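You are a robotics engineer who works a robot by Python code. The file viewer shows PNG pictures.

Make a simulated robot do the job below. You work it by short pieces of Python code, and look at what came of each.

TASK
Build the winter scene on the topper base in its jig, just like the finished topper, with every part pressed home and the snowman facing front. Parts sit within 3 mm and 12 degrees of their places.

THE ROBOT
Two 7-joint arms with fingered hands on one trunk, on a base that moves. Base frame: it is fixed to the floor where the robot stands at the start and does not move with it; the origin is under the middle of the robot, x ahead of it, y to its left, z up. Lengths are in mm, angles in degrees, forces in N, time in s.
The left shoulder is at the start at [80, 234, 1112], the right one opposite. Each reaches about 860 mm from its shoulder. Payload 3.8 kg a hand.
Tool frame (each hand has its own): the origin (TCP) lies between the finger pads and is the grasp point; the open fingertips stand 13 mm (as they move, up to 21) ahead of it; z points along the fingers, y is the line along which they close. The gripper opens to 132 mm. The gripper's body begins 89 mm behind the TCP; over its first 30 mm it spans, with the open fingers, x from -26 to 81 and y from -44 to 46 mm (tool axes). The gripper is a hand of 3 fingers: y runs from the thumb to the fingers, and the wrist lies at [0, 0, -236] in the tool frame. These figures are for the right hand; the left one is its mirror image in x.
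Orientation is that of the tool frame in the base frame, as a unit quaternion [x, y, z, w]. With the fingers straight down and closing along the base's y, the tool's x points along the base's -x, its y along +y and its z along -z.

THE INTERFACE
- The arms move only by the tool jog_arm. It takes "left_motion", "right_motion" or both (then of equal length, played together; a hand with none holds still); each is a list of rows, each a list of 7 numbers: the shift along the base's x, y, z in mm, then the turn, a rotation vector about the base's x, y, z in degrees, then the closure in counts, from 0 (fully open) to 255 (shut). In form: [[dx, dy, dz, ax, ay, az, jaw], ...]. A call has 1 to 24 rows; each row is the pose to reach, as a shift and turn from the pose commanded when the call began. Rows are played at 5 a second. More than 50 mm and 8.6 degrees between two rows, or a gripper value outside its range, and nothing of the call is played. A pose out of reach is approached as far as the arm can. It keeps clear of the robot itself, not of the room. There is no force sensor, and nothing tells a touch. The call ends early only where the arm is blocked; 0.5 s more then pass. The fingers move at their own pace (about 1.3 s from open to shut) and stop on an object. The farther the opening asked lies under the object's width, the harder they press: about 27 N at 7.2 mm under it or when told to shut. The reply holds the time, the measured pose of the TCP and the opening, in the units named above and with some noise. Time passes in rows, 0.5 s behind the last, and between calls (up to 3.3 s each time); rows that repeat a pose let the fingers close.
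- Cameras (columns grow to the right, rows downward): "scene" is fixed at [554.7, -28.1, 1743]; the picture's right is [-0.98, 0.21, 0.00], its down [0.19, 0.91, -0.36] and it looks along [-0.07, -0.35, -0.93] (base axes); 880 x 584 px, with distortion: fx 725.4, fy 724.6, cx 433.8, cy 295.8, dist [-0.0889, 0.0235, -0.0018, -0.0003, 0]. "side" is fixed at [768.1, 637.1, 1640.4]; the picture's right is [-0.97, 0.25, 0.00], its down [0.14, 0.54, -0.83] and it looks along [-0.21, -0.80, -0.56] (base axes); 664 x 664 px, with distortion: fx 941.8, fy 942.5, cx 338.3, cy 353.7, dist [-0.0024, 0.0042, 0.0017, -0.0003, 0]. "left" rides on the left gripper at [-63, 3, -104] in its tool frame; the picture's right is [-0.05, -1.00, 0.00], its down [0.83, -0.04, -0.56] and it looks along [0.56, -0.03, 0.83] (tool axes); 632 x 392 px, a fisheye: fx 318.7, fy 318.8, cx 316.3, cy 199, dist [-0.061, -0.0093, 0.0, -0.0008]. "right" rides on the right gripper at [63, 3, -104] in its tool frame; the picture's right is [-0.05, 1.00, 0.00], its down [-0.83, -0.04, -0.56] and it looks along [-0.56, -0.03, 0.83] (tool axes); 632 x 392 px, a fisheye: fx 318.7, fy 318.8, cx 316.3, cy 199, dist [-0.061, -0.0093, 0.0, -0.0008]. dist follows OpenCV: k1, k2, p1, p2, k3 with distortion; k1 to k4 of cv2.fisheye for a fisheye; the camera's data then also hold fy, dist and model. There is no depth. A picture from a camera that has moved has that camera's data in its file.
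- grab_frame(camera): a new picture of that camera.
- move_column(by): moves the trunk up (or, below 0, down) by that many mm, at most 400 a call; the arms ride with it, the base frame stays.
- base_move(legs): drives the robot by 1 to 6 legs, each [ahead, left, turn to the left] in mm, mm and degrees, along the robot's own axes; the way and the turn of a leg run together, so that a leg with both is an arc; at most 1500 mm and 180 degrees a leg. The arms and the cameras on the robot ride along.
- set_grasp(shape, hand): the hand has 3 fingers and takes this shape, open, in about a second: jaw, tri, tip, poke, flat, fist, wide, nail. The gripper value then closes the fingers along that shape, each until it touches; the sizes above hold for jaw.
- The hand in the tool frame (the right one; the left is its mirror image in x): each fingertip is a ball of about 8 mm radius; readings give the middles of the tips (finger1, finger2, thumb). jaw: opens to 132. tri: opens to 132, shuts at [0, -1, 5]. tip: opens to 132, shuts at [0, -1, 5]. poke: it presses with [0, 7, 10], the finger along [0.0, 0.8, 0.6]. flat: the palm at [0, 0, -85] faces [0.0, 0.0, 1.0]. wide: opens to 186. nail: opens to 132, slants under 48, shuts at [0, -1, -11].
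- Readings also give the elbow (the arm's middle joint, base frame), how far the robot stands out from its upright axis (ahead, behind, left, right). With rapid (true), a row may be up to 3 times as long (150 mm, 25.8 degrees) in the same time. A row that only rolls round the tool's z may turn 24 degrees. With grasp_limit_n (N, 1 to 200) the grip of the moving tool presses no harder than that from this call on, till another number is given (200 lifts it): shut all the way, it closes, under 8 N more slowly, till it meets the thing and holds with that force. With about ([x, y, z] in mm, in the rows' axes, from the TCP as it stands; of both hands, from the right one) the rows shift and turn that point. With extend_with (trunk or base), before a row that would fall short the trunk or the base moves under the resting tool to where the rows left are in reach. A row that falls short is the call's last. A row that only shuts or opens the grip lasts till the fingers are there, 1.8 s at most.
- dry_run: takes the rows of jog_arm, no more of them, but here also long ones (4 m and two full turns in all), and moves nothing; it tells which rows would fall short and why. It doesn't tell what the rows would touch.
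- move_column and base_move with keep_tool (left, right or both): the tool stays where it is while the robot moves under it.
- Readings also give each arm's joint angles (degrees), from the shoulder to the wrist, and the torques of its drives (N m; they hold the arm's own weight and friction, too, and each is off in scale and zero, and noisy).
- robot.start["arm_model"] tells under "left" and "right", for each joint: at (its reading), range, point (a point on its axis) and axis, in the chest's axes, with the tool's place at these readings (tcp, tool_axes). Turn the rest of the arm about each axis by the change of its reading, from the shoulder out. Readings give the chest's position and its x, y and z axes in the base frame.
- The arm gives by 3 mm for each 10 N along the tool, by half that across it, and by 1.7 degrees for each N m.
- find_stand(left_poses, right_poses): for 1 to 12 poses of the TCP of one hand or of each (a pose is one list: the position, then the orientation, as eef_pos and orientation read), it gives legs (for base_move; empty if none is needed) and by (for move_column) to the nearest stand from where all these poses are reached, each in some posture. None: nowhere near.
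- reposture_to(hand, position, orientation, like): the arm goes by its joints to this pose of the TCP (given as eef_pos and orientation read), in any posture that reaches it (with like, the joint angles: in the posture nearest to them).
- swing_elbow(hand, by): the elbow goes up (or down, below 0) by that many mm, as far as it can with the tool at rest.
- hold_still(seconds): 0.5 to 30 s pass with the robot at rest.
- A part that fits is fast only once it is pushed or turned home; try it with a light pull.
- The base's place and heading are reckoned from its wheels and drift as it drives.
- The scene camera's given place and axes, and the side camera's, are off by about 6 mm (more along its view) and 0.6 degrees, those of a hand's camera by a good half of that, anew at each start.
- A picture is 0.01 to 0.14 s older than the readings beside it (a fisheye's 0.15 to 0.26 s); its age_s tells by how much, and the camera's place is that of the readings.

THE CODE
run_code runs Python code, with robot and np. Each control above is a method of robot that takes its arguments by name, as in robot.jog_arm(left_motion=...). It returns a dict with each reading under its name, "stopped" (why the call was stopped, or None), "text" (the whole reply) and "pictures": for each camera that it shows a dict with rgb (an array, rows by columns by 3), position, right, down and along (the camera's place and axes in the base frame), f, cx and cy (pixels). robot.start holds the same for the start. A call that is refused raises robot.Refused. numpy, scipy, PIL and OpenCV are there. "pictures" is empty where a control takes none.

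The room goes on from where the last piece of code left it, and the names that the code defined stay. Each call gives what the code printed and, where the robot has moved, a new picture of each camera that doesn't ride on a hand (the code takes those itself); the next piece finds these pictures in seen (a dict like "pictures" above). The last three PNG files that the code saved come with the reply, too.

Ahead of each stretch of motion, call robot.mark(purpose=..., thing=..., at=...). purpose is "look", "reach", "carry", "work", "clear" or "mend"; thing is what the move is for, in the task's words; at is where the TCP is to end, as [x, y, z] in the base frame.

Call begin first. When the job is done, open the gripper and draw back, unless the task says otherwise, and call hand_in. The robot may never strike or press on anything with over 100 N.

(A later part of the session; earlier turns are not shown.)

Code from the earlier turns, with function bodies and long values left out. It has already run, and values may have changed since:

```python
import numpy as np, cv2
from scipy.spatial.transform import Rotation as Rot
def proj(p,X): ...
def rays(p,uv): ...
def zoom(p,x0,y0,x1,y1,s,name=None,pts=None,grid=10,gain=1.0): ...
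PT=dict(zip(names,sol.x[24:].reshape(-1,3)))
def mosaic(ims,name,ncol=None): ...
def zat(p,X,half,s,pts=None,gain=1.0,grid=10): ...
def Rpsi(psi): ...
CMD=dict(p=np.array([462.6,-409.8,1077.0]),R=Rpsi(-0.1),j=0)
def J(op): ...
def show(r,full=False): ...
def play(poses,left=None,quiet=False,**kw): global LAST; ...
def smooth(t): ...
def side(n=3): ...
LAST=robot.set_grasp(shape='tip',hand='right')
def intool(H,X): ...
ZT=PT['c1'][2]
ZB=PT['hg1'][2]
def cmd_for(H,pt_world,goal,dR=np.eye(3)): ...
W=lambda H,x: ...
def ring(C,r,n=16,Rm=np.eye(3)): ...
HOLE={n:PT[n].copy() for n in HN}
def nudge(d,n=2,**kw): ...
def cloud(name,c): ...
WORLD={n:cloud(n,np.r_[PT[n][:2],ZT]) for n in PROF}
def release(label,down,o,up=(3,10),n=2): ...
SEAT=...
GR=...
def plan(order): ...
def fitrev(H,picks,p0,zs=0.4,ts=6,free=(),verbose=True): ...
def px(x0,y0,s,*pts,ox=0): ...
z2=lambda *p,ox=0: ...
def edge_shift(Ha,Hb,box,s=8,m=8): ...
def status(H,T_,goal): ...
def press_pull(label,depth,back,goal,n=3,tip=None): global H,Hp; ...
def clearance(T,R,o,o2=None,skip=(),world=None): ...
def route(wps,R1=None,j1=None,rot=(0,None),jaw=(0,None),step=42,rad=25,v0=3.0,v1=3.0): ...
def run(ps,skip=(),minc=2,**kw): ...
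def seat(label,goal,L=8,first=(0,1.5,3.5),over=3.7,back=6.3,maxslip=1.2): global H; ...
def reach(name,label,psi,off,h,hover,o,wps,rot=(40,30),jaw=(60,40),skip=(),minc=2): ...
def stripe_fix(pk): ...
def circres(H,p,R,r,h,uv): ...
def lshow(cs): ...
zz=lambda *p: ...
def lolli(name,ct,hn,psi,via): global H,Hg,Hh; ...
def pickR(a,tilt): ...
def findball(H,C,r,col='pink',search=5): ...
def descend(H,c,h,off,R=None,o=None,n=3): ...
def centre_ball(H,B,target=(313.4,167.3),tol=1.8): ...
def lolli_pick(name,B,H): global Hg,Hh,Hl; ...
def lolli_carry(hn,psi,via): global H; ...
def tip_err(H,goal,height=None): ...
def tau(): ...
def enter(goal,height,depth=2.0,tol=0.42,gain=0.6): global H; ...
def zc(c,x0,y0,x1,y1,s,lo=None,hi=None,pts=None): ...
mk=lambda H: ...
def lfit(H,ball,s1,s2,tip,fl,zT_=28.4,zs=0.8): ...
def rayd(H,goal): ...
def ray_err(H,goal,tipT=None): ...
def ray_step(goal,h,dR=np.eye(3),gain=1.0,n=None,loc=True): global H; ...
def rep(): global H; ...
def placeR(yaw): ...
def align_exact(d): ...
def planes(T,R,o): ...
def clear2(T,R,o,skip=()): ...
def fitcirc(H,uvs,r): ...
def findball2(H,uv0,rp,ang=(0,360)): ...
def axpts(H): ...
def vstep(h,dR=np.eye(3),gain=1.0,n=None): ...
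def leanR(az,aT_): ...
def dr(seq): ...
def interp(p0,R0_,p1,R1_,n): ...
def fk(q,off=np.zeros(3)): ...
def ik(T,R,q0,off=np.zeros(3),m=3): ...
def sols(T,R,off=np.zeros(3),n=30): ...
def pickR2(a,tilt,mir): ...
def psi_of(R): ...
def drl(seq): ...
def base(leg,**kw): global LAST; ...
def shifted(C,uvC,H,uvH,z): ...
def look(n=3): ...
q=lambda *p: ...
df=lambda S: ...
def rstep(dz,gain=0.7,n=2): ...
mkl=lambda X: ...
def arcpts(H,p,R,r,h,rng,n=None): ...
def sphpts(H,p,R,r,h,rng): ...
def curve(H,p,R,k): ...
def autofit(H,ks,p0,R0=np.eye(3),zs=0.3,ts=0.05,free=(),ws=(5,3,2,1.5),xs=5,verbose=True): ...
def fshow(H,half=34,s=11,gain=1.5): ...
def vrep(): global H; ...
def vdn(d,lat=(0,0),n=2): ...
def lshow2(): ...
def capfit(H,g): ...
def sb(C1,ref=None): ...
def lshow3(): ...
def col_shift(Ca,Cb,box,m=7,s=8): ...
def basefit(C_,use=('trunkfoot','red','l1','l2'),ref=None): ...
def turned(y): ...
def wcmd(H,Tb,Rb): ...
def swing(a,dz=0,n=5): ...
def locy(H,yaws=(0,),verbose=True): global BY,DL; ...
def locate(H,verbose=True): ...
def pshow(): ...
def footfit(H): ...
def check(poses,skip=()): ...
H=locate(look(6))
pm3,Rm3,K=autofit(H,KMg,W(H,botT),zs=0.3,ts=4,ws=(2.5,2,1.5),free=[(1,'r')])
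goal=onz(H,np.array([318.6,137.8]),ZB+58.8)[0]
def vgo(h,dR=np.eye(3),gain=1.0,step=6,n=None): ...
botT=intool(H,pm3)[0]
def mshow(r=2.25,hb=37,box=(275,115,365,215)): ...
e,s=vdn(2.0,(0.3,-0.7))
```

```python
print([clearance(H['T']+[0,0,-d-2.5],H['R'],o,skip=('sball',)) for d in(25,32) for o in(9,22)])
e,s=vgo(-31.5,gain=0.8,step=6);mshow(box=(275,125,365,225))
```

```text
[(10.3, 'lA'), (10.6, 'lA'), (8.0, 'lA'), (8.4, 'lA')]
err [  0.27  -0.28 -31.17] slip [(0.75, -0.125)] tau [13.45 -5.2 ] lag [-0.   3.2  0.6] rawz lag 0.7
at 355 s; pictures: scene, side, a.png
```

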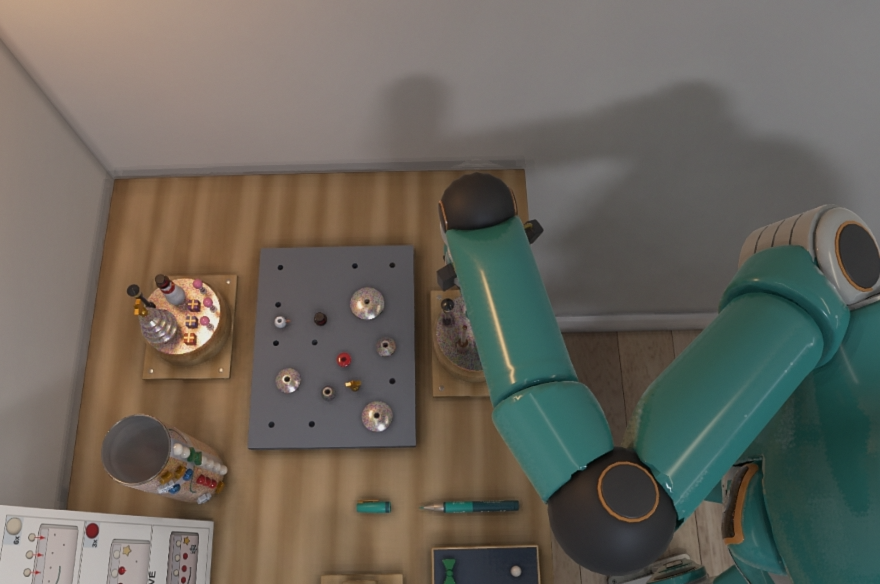

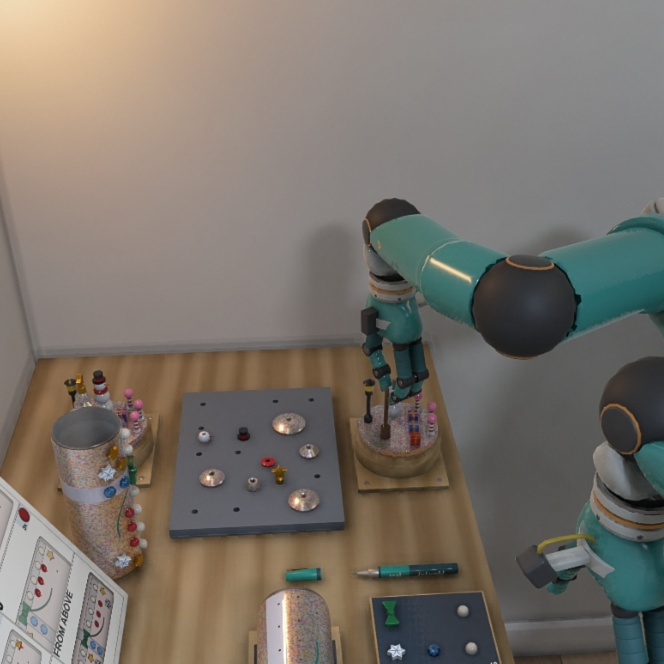

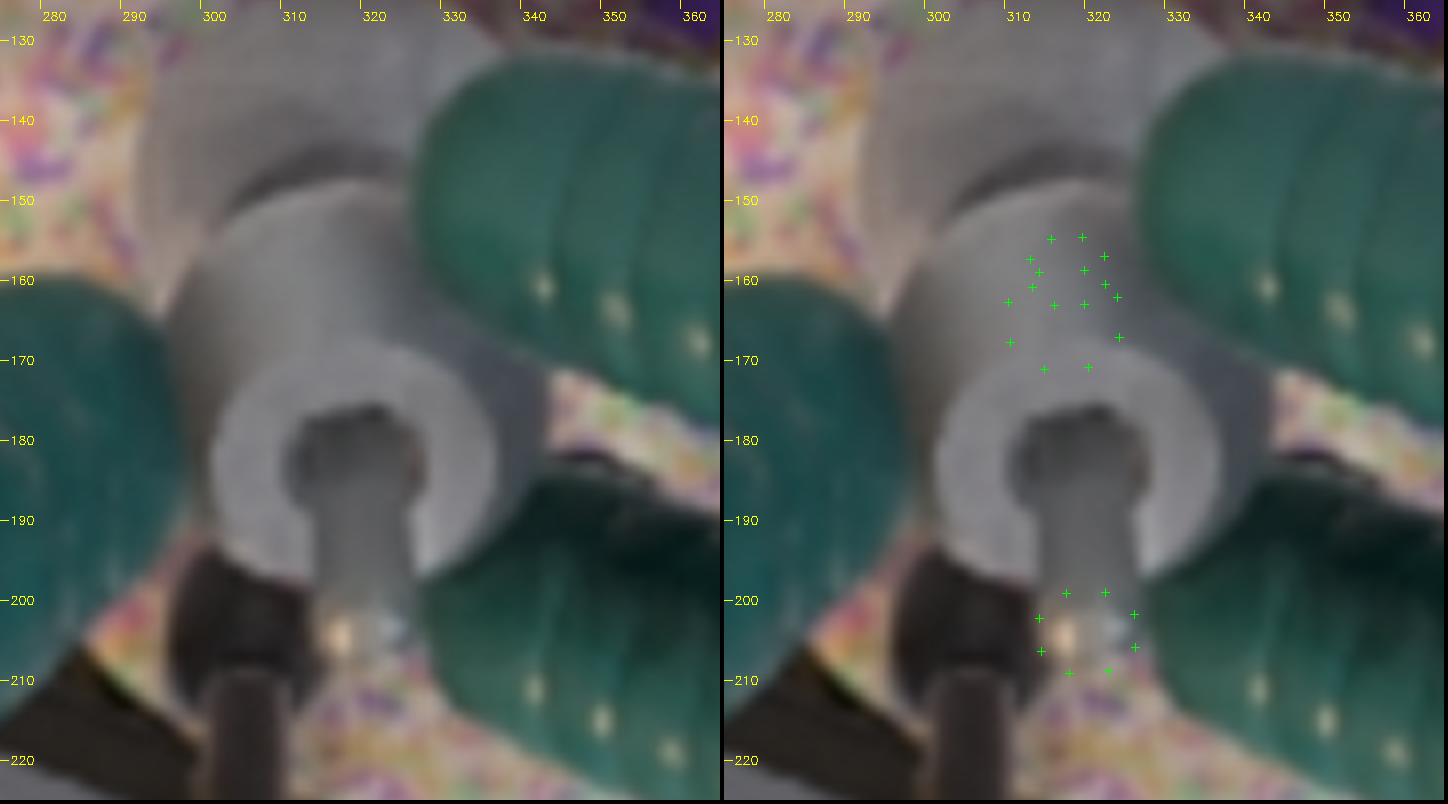

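```python
Hhov=H;BOX=[(300,168,338,190)]
robot.mark(purpose="work",thing="snowman's middle ball",at=(CMD['p']-[0,0,5.5]).round(1).tolist())
nudge([-0.2,0.2,-9.0],4,grasp_limit_n=7,quiet=True);vrep();show(LAST)
def ringh(H,k,h0,axis):
    """height over the base of a ring on the axis, from where it is seen"""
    pf,_,_=autofit(H,[k],axis+[0,0,h0],zs=0.01,ws=(3,2,1.5),verbose=False);X=pf+[0,0,k[2]];r=H['position']-X;r/=r[2];P=X-axis;h=-(P[:2]@r[:2])/(r[:2]@r[:2]);print('ring height',round(P[2]+h,2),'side',(P[:2]+h*r[:2]).round(2));return P[2]+h
AXS=np.r_[goal[:2],ZB]
ringh(H,['c',7.1,0,[(-130,130)],(-1,-1,-1)],39.5,AXS);mshow(box=(275,125,365,225));Hp=H
```

```text
err [  0.36   0.1  -39.09] slip [(0.0, 0.0)] tau [11.64 -3.75] lag [0.3 3.4 1.7] rawz lag 2.2
t 356.5 stop None pos [444.3, -316.1, 885.2] err [ 1.6 10.   2.1] rot [-0.49 -0.23 -0.02] open 9.2
   tips [[12.5, 13.4, 6.0], [-11.7, 13.1, 5.1], [-0.3, -13.1, 4.0]] elbow [414.5, -31.3, 1186.2] q [138.4, -7.5, 120.8, 129.2, 81.9, 77.5, -19.7] tau [11.64, 2.03, -3.75, 1.15, -0.02, -0.1, -0.08]
ring height 37.54 side [-0.12  0.29]
at 357 s; pictures: scene, side, a.png
```

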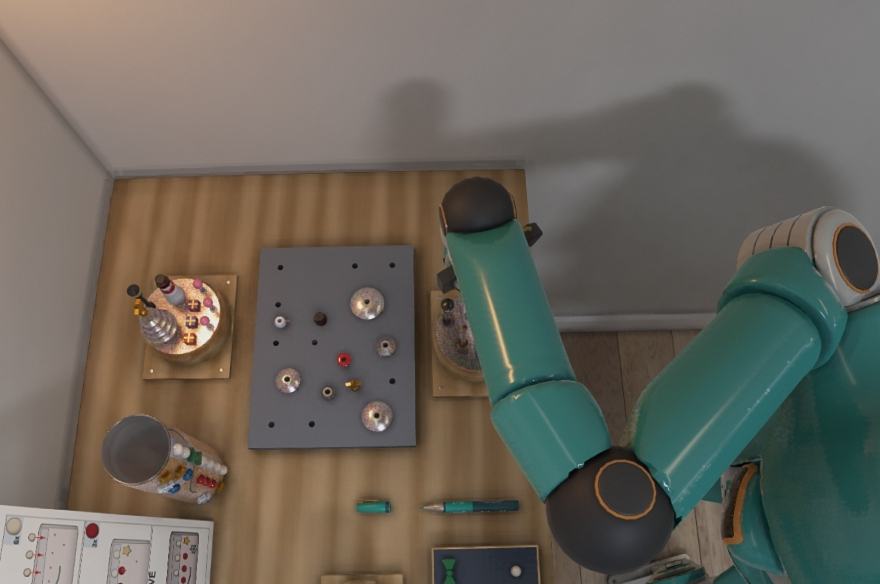

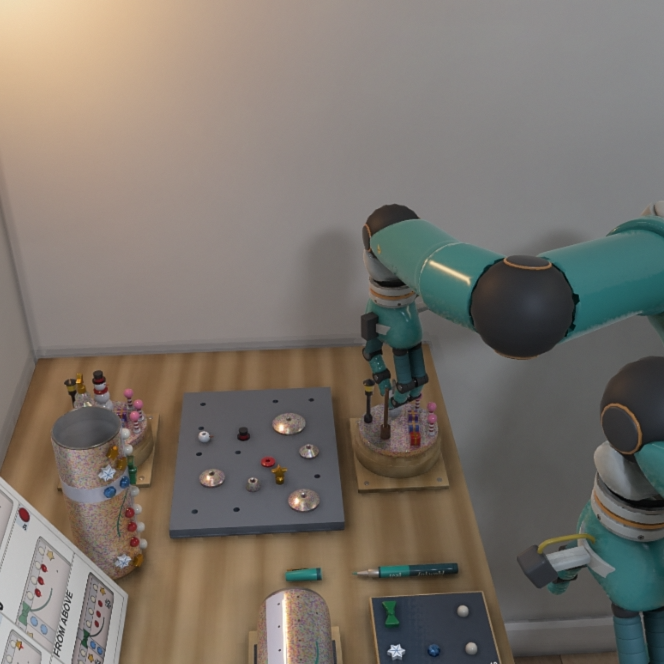

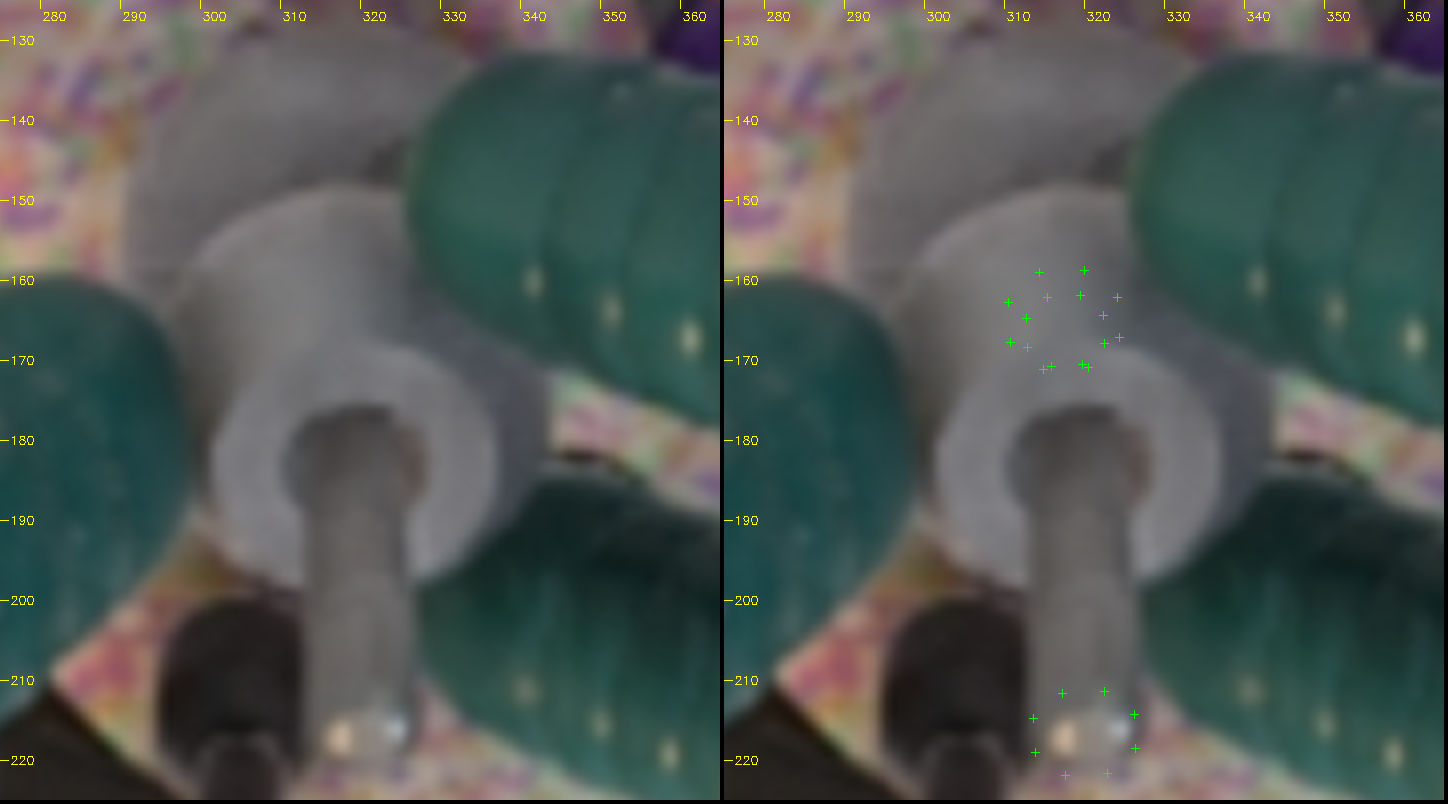

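```python
nudge([0,0,-2.5],2,quiet=True);vrep();ringh(H,['c',7.1,0,[(-130,130)],(-1,-1,-1)],38,AXS);Hp=H
lagp=H['Tr'][2]-CMD['p'][2]
nudge([0,0,lagp+2.3],3,quiet=True);vrep();ringh(H,['c',7.1,0,[(-130,130)],(-1,-1,-1)],38,AXS)
print(edge_shift(Hp,H,(310,205,328,226)),edge_shift(Hp,H,(288,128,322,146)))
mosaic([zoom(h,275,115,365,230,8) for h in(Hp,H)],'a.png')
```

```text
err [  0.46  -0.04 -39.92] slip [(0.125, 1.0)] tau [10.54 -3.24] lag [0.4 3.2 3.4] rawz lag 4.1
ring height 37.29 side [-0.06  0.15]
err [  0.3   -0.08 -38.45] slip [(0.25, -0.125)] tau [13.85 -5.97] lag [ 0.2  3.2 -1.5] rawz lag 0.5
ring height 37.45 side [-0.12  0.27]
(0.0, -1.625, 0.85) (0.0, -0.875, 0.82)
at 358 s; pictures: scene, side, a.png
```

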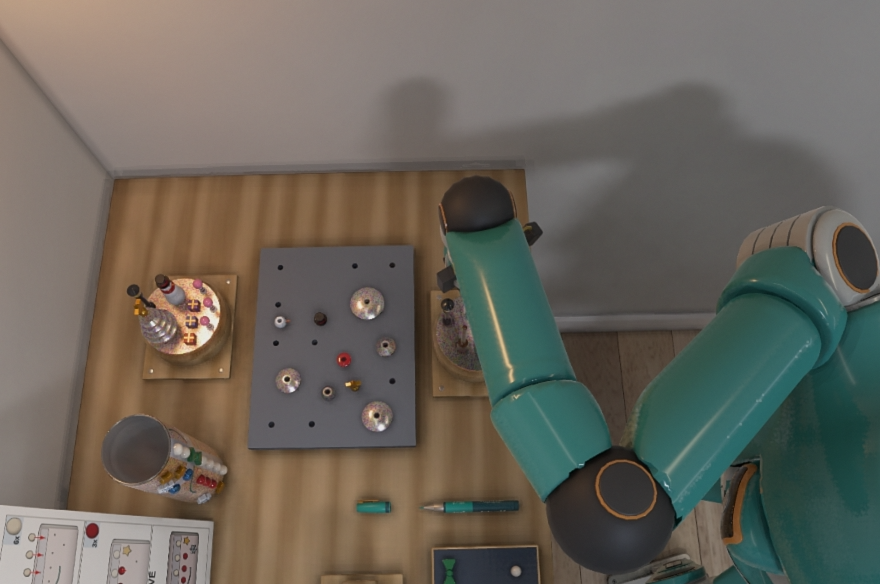

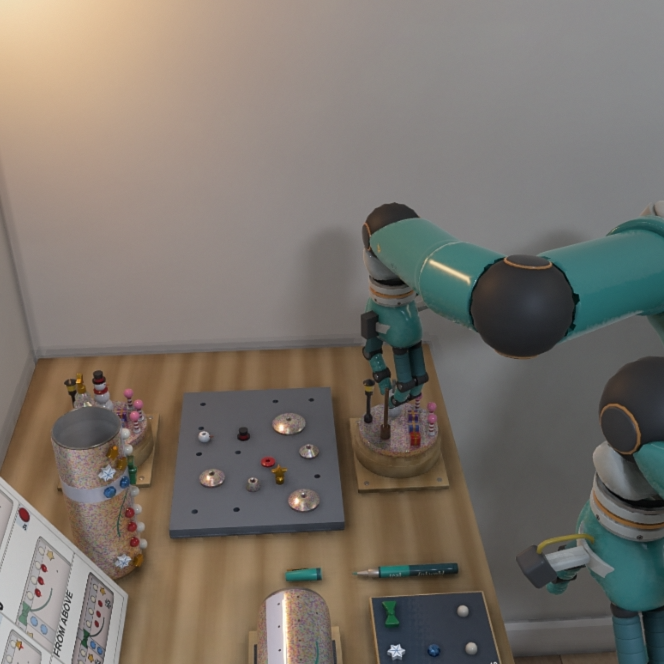

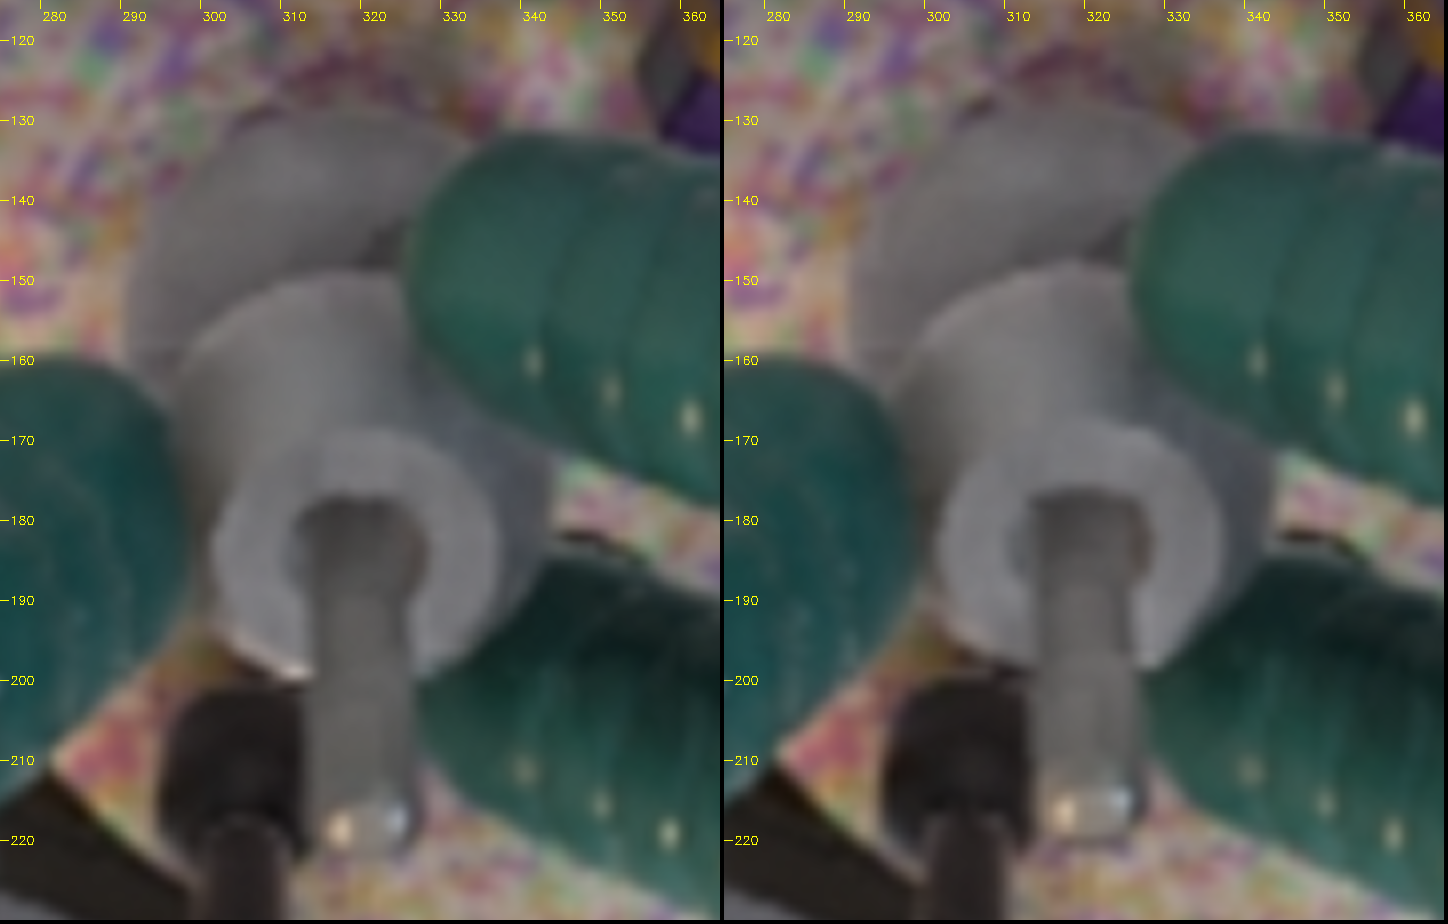

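```python
release("snowman's middle ball",1.2,25,up=(3,10,21,34,46))
WORLD['mid']=cloud('mid',HOLE['hsnow']+[0,0,21]);H=locate(look(5));C1=side(8);basefit(C1)
ringh(H,['c',7.1,0,[(-150,150)],(-1,-1,-1)],38,AXS)
mosaic(fshow(H,40,8)+[zoom(C1,345,365,455,495,6,gain=1.3)],'a.png')
GR['scarf']=(15,[0,2.5],16);GR['head']=(15.5,[0,3],12);GR['hat']=(16,[6,0.8],11)
SEAT.update(scarf=('hsnow',37.5),head=('hsnow',42),hat=('hsnow',55))
plan(['scarf','head','hat'])
```

```text
locate [-0.12 -0.12 -2.31 -0.07 -0.02  0.36] px 11683 ncc 0.79
base yaw -2.06
dx,dy,yaw vs Sbg [ 0.56 -0.89 -1.28] {'foot': [0.2, -0.09], 'trunkfoot': [0.01, -0.05], 'red': [-0.05, 0.04], 'l1': [-0.11, 0.09], 'l2': [0.16, -0.08], 'snowtop': [-6.91, 6.43], 'trunktop': [-0.21, -0.31]}
ring height 37.25 side [ 0.07 -0.17]
scarf 
  pick -120:10 -105:17 -90:14 -75:10 -60:6 -45:4 75:6 90:11 105:13 120:13 135:9 150:8 
  place -135:2 15:8 30:15 45:12 60:5 135:3 180:9
head 
  pick -135:23 -120:17 -105:13 -90:13 -75:16 -60:22 -45:28 -30:30 -15:30 0:27 15:24 30:19 45:13 60:10 75:11 90:12 105:10 120:12 135:18 150:23 165:26 180:29 
  place -135:2 15:9 30:16 45:13 60:6 135:4 165:2 180:10
hat 
  pick -135:21 -120:18 -105:16 -90:16 -75:19 -60:22 -45:27 -30:32 -15:37 0:33 15:30 30:26 45:22 60:18 75:16 90:15 105:15 120:13 135:12 150:13 165:15 180:19 
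  place -135:9 -120:5 -105:3 -90:3 -75:5 -60:2 15:3 30:8 45:8 60:4 105:4 120:8 135:7 150:7 165:12 180:19
at 361 s; pictures: scene, side, a.png
```

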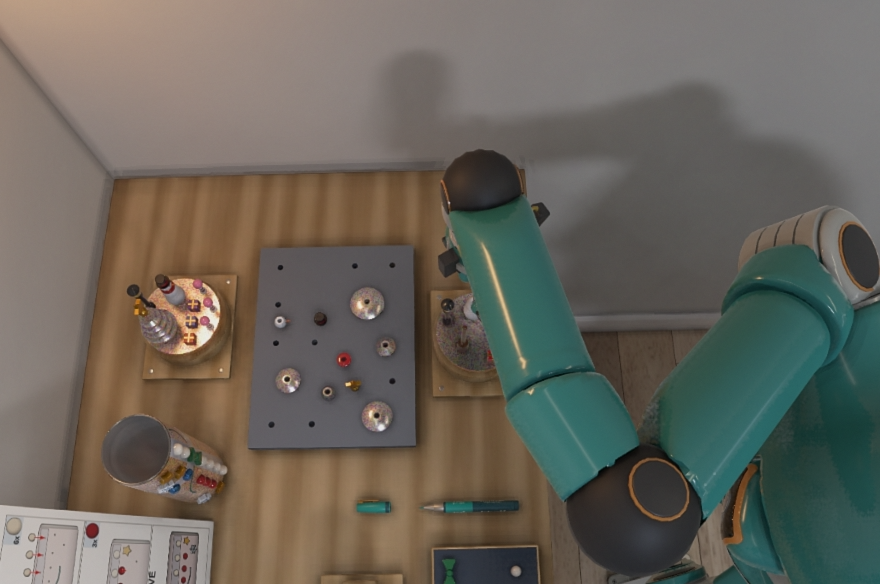

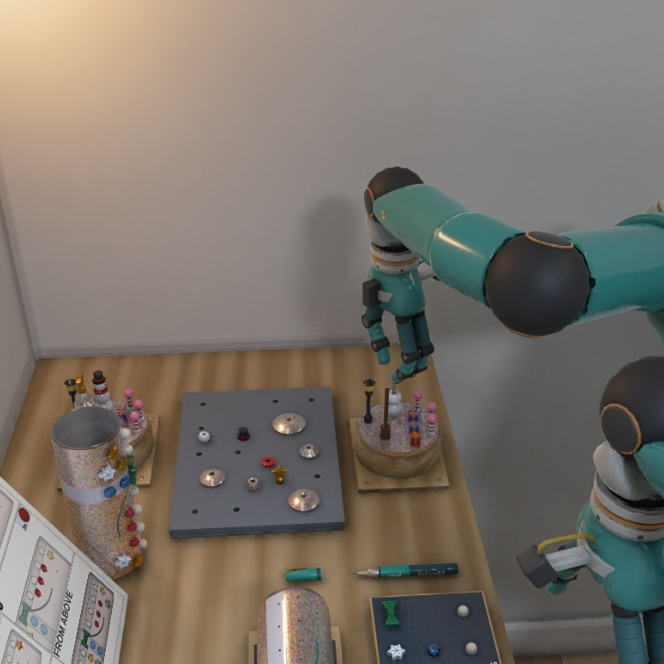

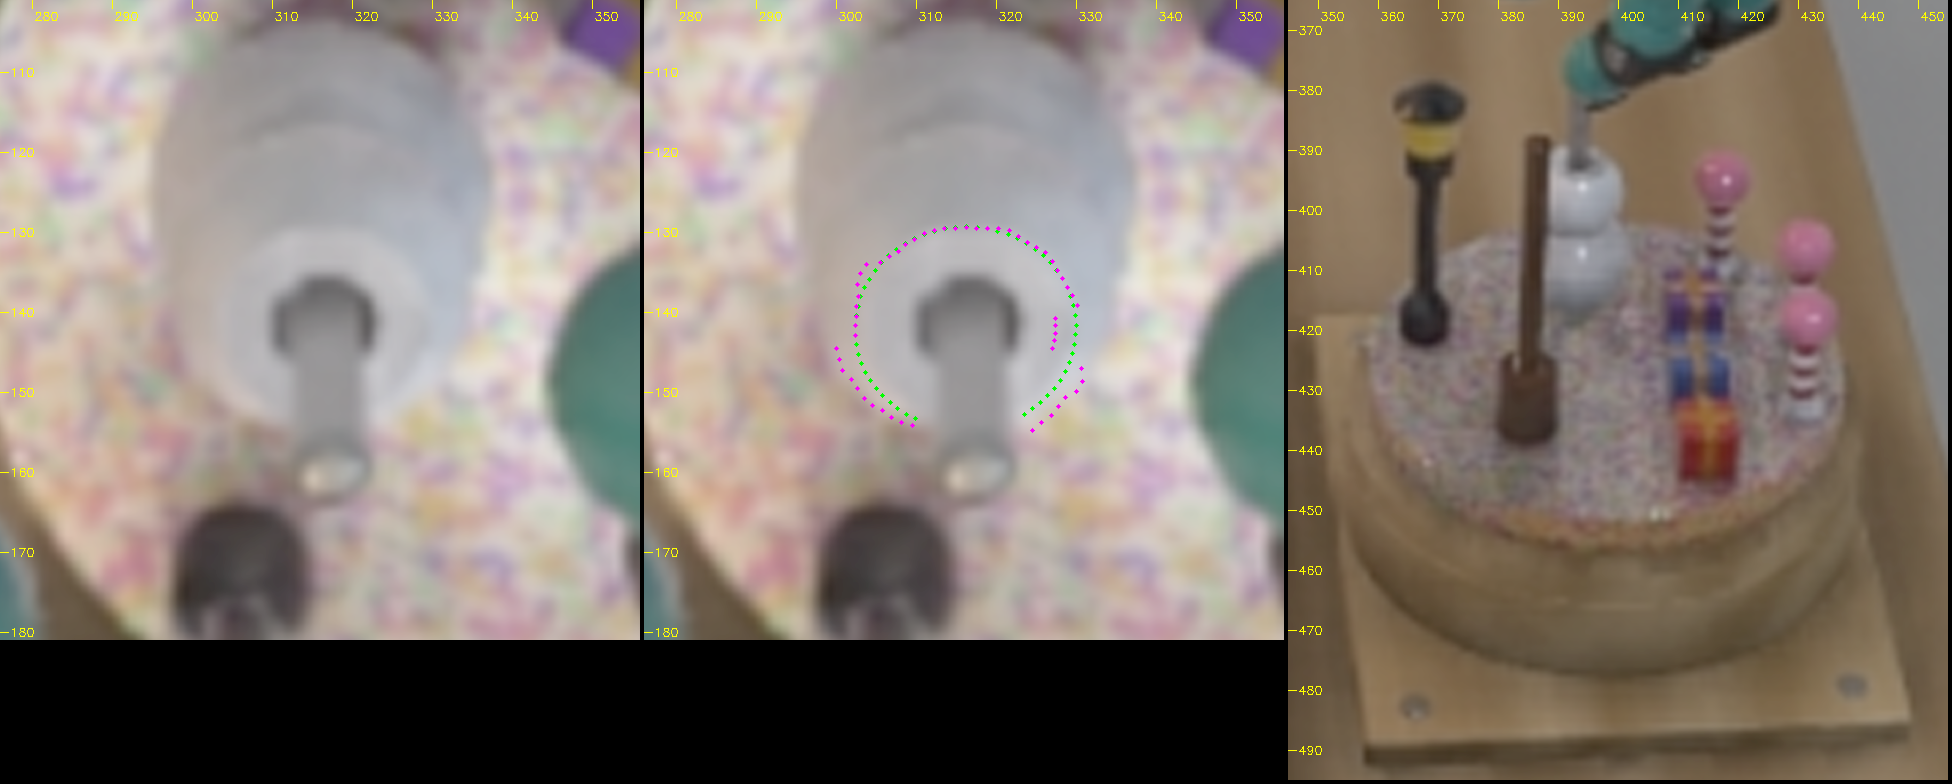

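```python
R=Rpsi(108);T=np.r_[PT['scarf'][:2],885]-R@np.array([0,2.0,0])
robot.mark(purpose="reach",thing="scarf",at=np.r_[T[:2],ZT+8].round(1).tolist())
run(route([CMD['p']+[5,0,32],[540,-320,962],T+[-8,0,25],T],R,J(60),rot=(25,10),jaw=(60,0),v0=8,v1=4),quiet=True)
LAST=robot.set_grasp(shape='nail',hand='right');CMD['j']=0;show(LAST)
play([(CMD['p']+[0,0,-z],R,j) for z,j in((2,J(100)),(5,J(75)),(9,J(55)),(13,J(40)),(16,J(32)),(18,J(30)),(19,J(30)))],grasp_limit_n=5)
H=look();C1=side(8)
mosaic([zoom(H,170,80,470,300,3),zat(C1,CMD['p']+[0,0,15],55,7,gain=1.3)],'a.png')
```

```text
clear (17.5, 'trunk') rows 14
t 364.8 stop None pos [622.1, -291.5, 883.4] err [ 0.7 10.5 -1.6] rot [-0.18 -0.44  0.14] open 131.6
   tips [[11.7, 73.3, 6.3], [-12.5, 74.6, 4.8], [0.5, -75.3, 4.3]] elbow [435.1, -68.2, 1189.0] q [137.0, 0.1, 127.7, 91.3, 74.8, 74.3, -74.5] tau [17.2, 2.86, -5.88, -0.15, 0.03, -0.08, -0.05]
t 366.6 stop None pos [624.0, -292.8, 866.7] err [2.6 9.2 0.7] rot [-0.18 -0.44  0.14] open 41.9
   tips [[11.6, 23.1, -11.1], [-11.9, 22.8, -11.2], [0.1, -28.9, -11.8]] elbow [439.3, -66.3, 1182.8] q [135.3, -0.1, 128.5, 91.2, 76.4, 72.9, -74.8] tau [17.42, 2.57, -5.8, 0.27, 0.04, -0.1, -0.1]
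at 367 s; pictures: scene, side, a.png
```

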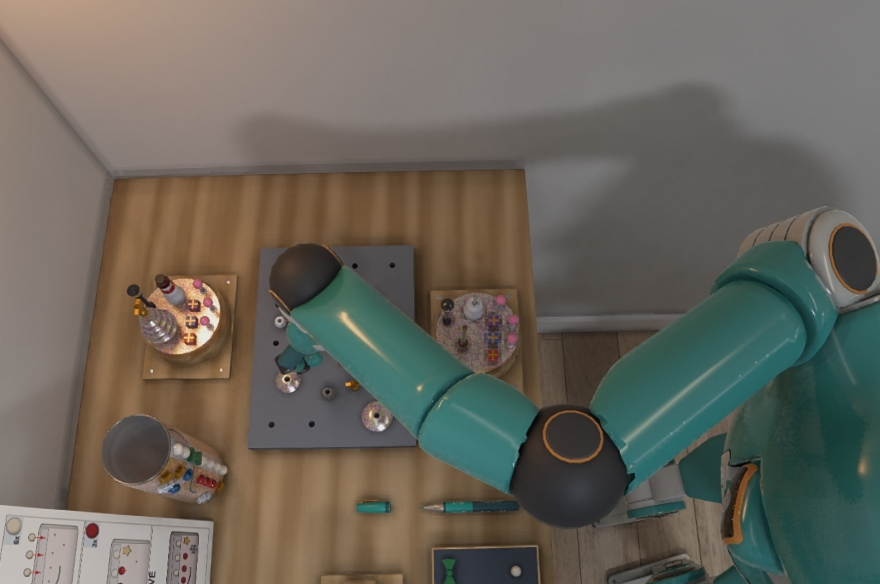

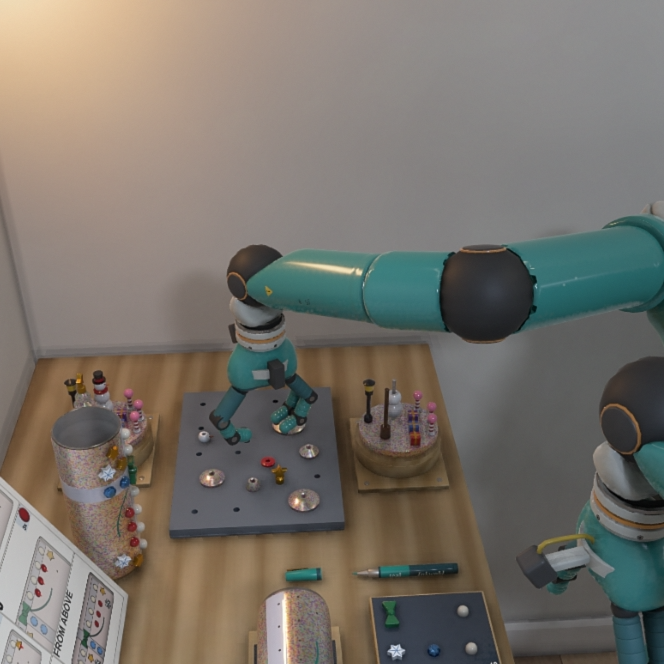

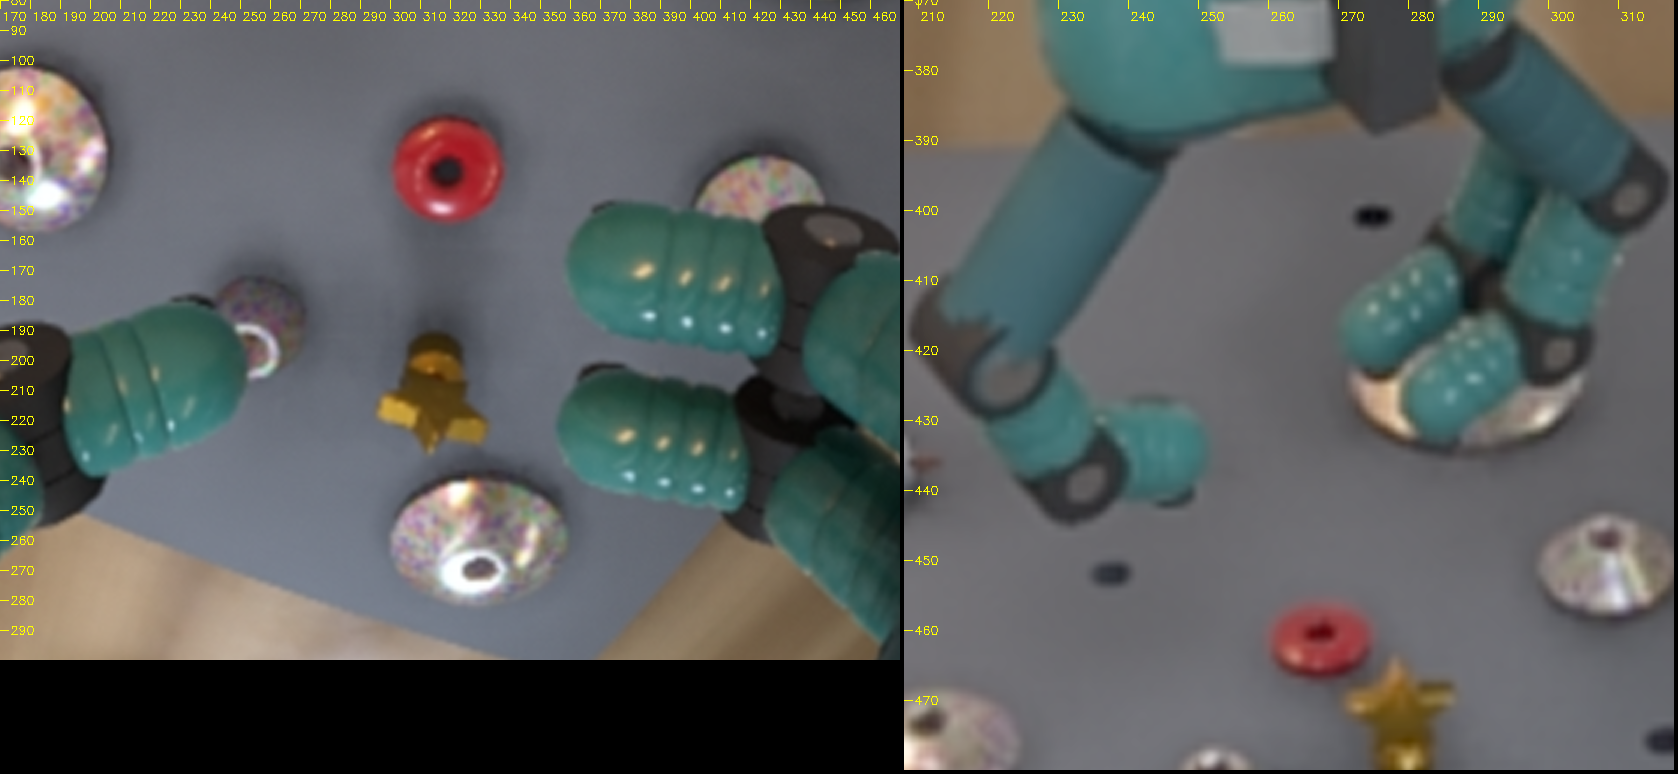

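```python
H=look(6);C1=side(10);f=robot.grab_frame(camera='right');print(f['text'],f.keys())
mosaic([zoom(H,200,130,440,260,6,gain=1.3),zoom(C1,215,395,315,450,14,gain=1.4)],'a.png',1)
X=np.r_[PT['scarf'][:2],ZT]
ksS=[['c',9.5,2.9,[(-180,180)],(-1,1,1)],['c',2.6,5.3,[(-180,180)],(1,0,0)]]
psf,_,KS=autofit(H,ksS,X,zs=0.05,free=[(0,'r'),(1,'r'),(1,'h')],ws=(6,4,2.5,1.5))
mosaic(fshow(H,26,14),'b.png')
```

```text
taken dict_keys(['stopped', 'text', 'taken', 'pictures'])
base [ 620.46 -303.24  814.6 ] axis [ 0. -0.  1.] rms 0.6 [(np.float64(9.79), 2.9), (np.float64(2.46), np.float64(4.49))] tool [ 0.27  2.64 51.35]
at 367 s; pictures: a.png, b.png
```

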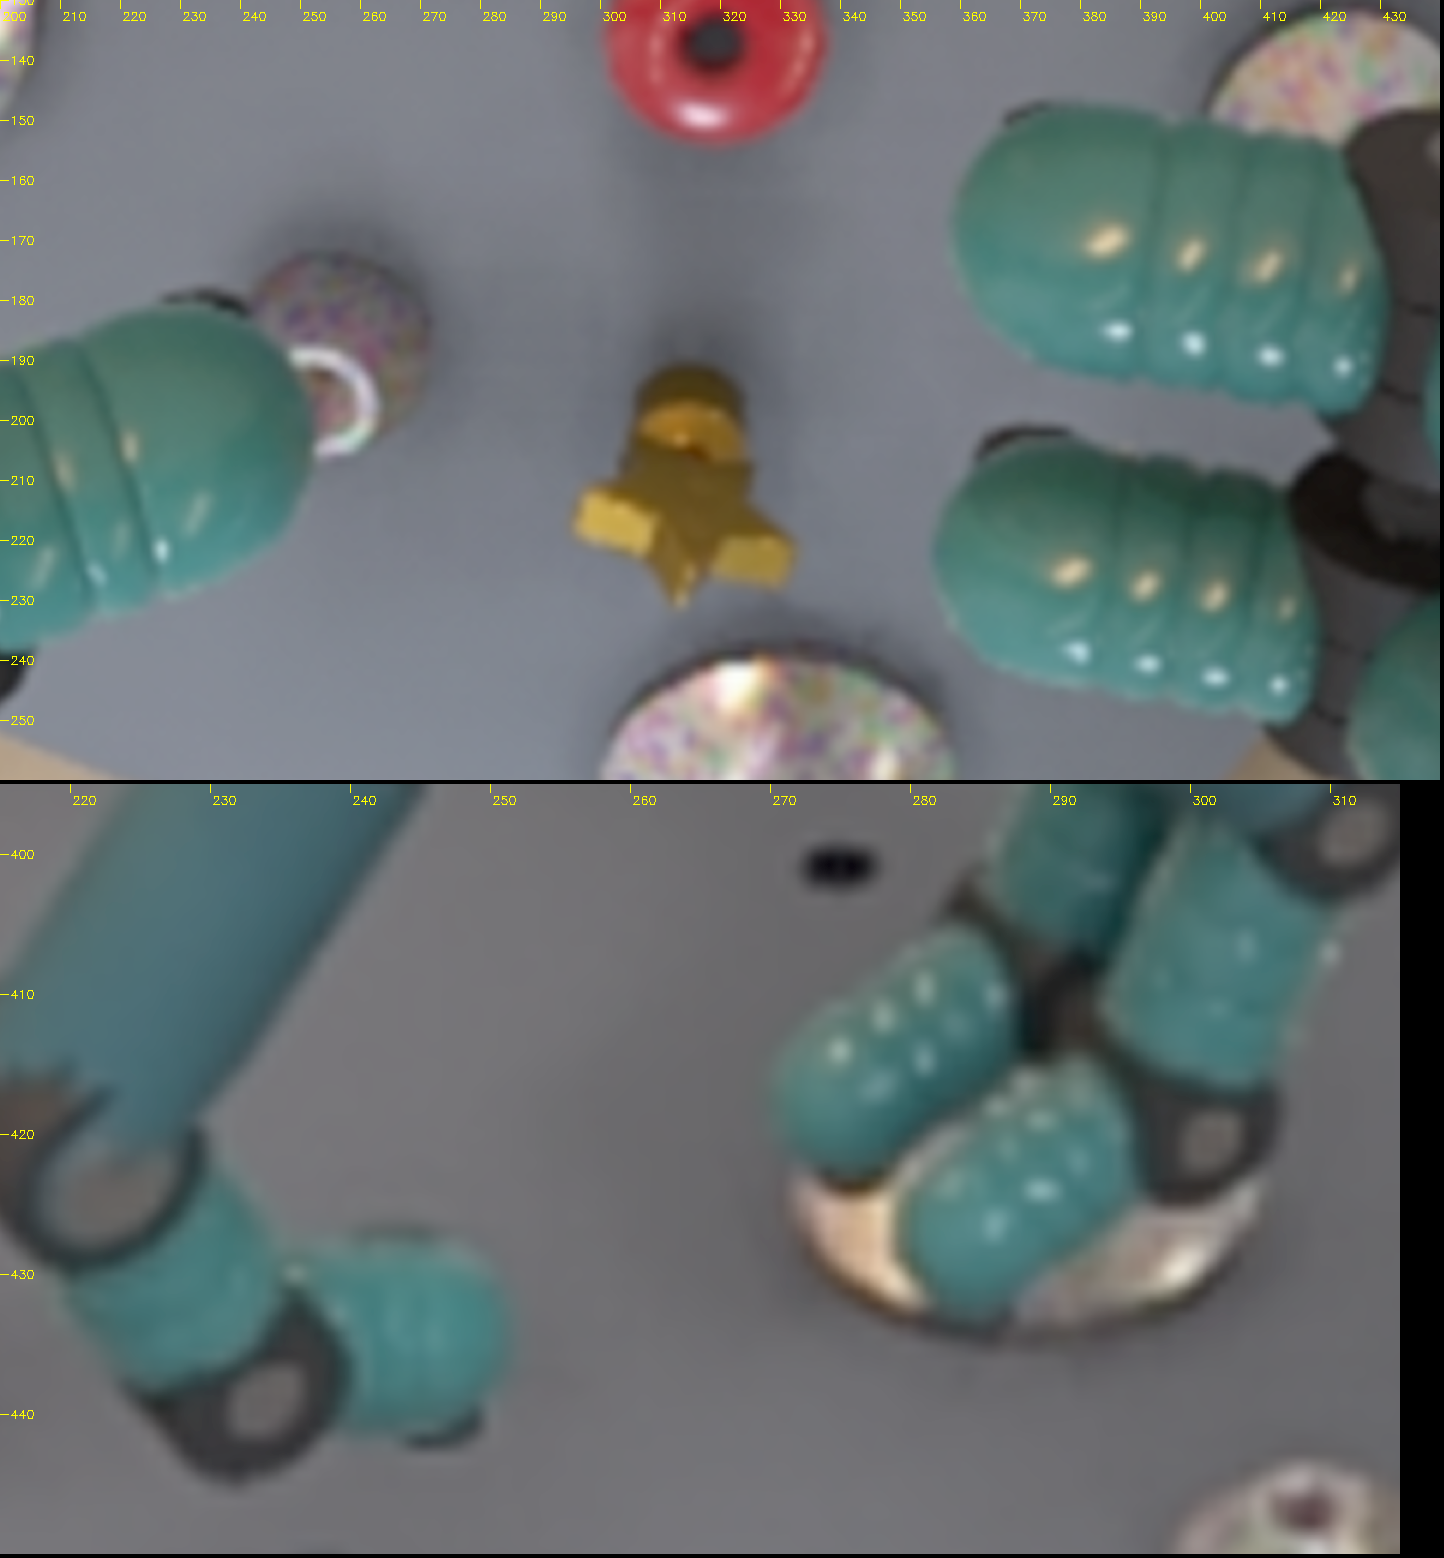

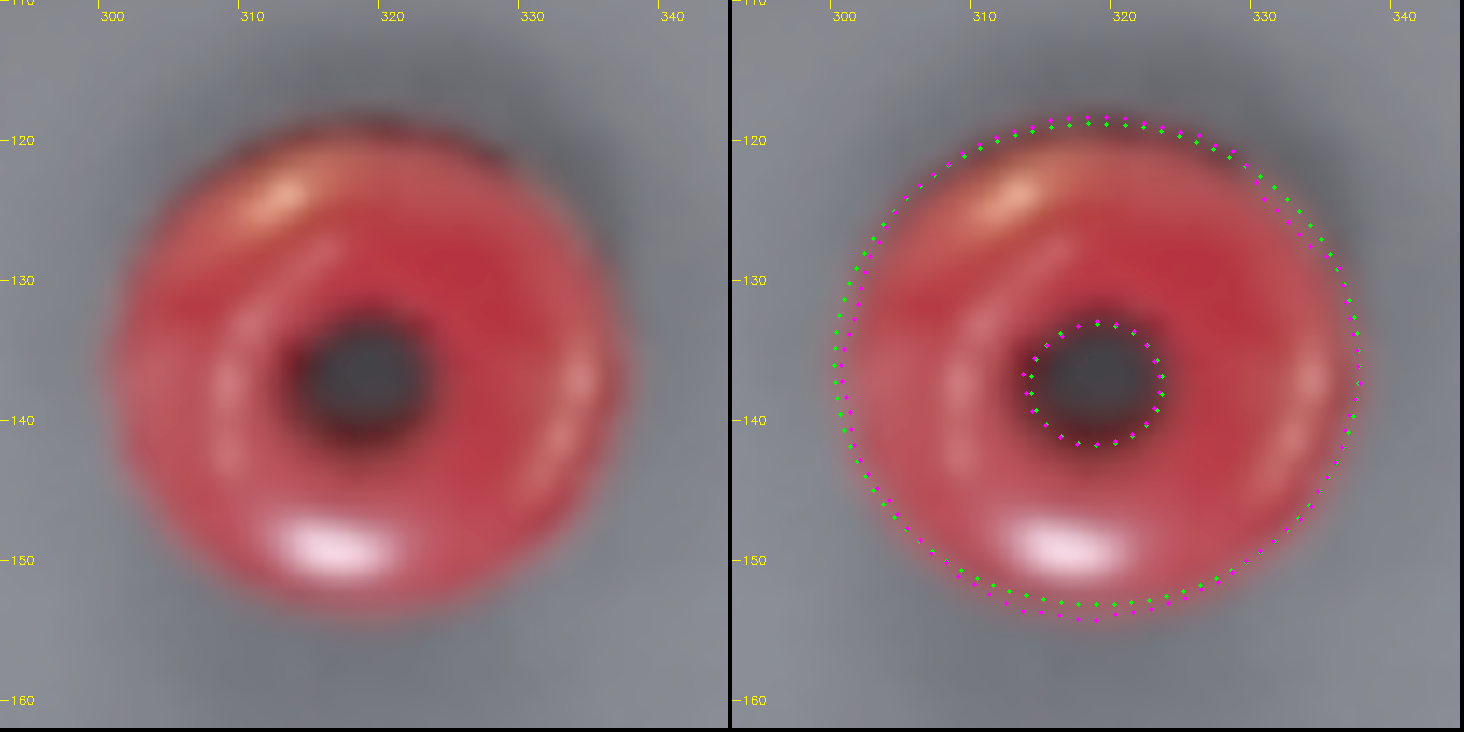

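```python
def onxt(Cam,uv,x):
    r=rays(Cam,np.array(uv,float))[0]@H['R'];o=intool(H,Cam['position'])[0];return o+r*(x-o[0])/r[0]
print('hand: f1 DIP',onxt(H,(447.7,157.3),21),'f1 tip',onxt(H,(381,170),12),'f2 tip',onxt(H,(376,222),-12),'th tip',onxt(H,(228,204),0))
print('nail f1',onxt(H,(367.5,150),16),'f2',onxt(H,(363,205),-8),'th',onxt(H,(241.5,182),4.5))
d=np.array([267.3,461.3])-proj(C1,psf+[0,0,2.9])[0];print(d)
for n,uv,x in(('th tip',(244.5,434.3),0),('th IP',(234,438.5),-10.5),('th MCP',(222,424),-12),('th nail',(249,440.5),-4),('f2 tip',(285.5,427),-12),('f2 DIP',(301.5,420.5),-21),('f2 PIP',(311.5,398.5),-22.5),('f1 tip',(276.3,416.7),12)):
    print(n,onxt(C1,np.array(uv)-d,x).round(1))
zoom(H,100,100,560,392,3.3,'a.png',grid=20);None
```

```text
hand: f1 DIP [ 21.          44.21691501 -20.80360144] f1 tip [ 12.          24.10608861 -11.89254216] f2 tip [-12.          23.99564818  -9.69837323] th tip [  0.         -31.52208628 -11.1310482 ]
nail f1 [16.         20.39006556 -4.11795491] f2 [-8.         19.44313539 -3.58237991] th [  4.5        -27.05542126  -3.06698235]
[1.48511046 0.130594  ]
th tip [  0.  -28.2 -11.5]
th IP [-10.5 -48.2 -20.7]
th MCP [-12.  -63.5 -51.6]
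th nail [ -4.  -24.4  -2.4]
f2 tip [-12.   25.3  -8.6]
f2 DIP [-21.   44.3 -17.3]
f2 PIP [-22.5  58.9 -48.1]
f1 tip [12.  25.2 -9.6]
at 367 s; pictures: a.png
```

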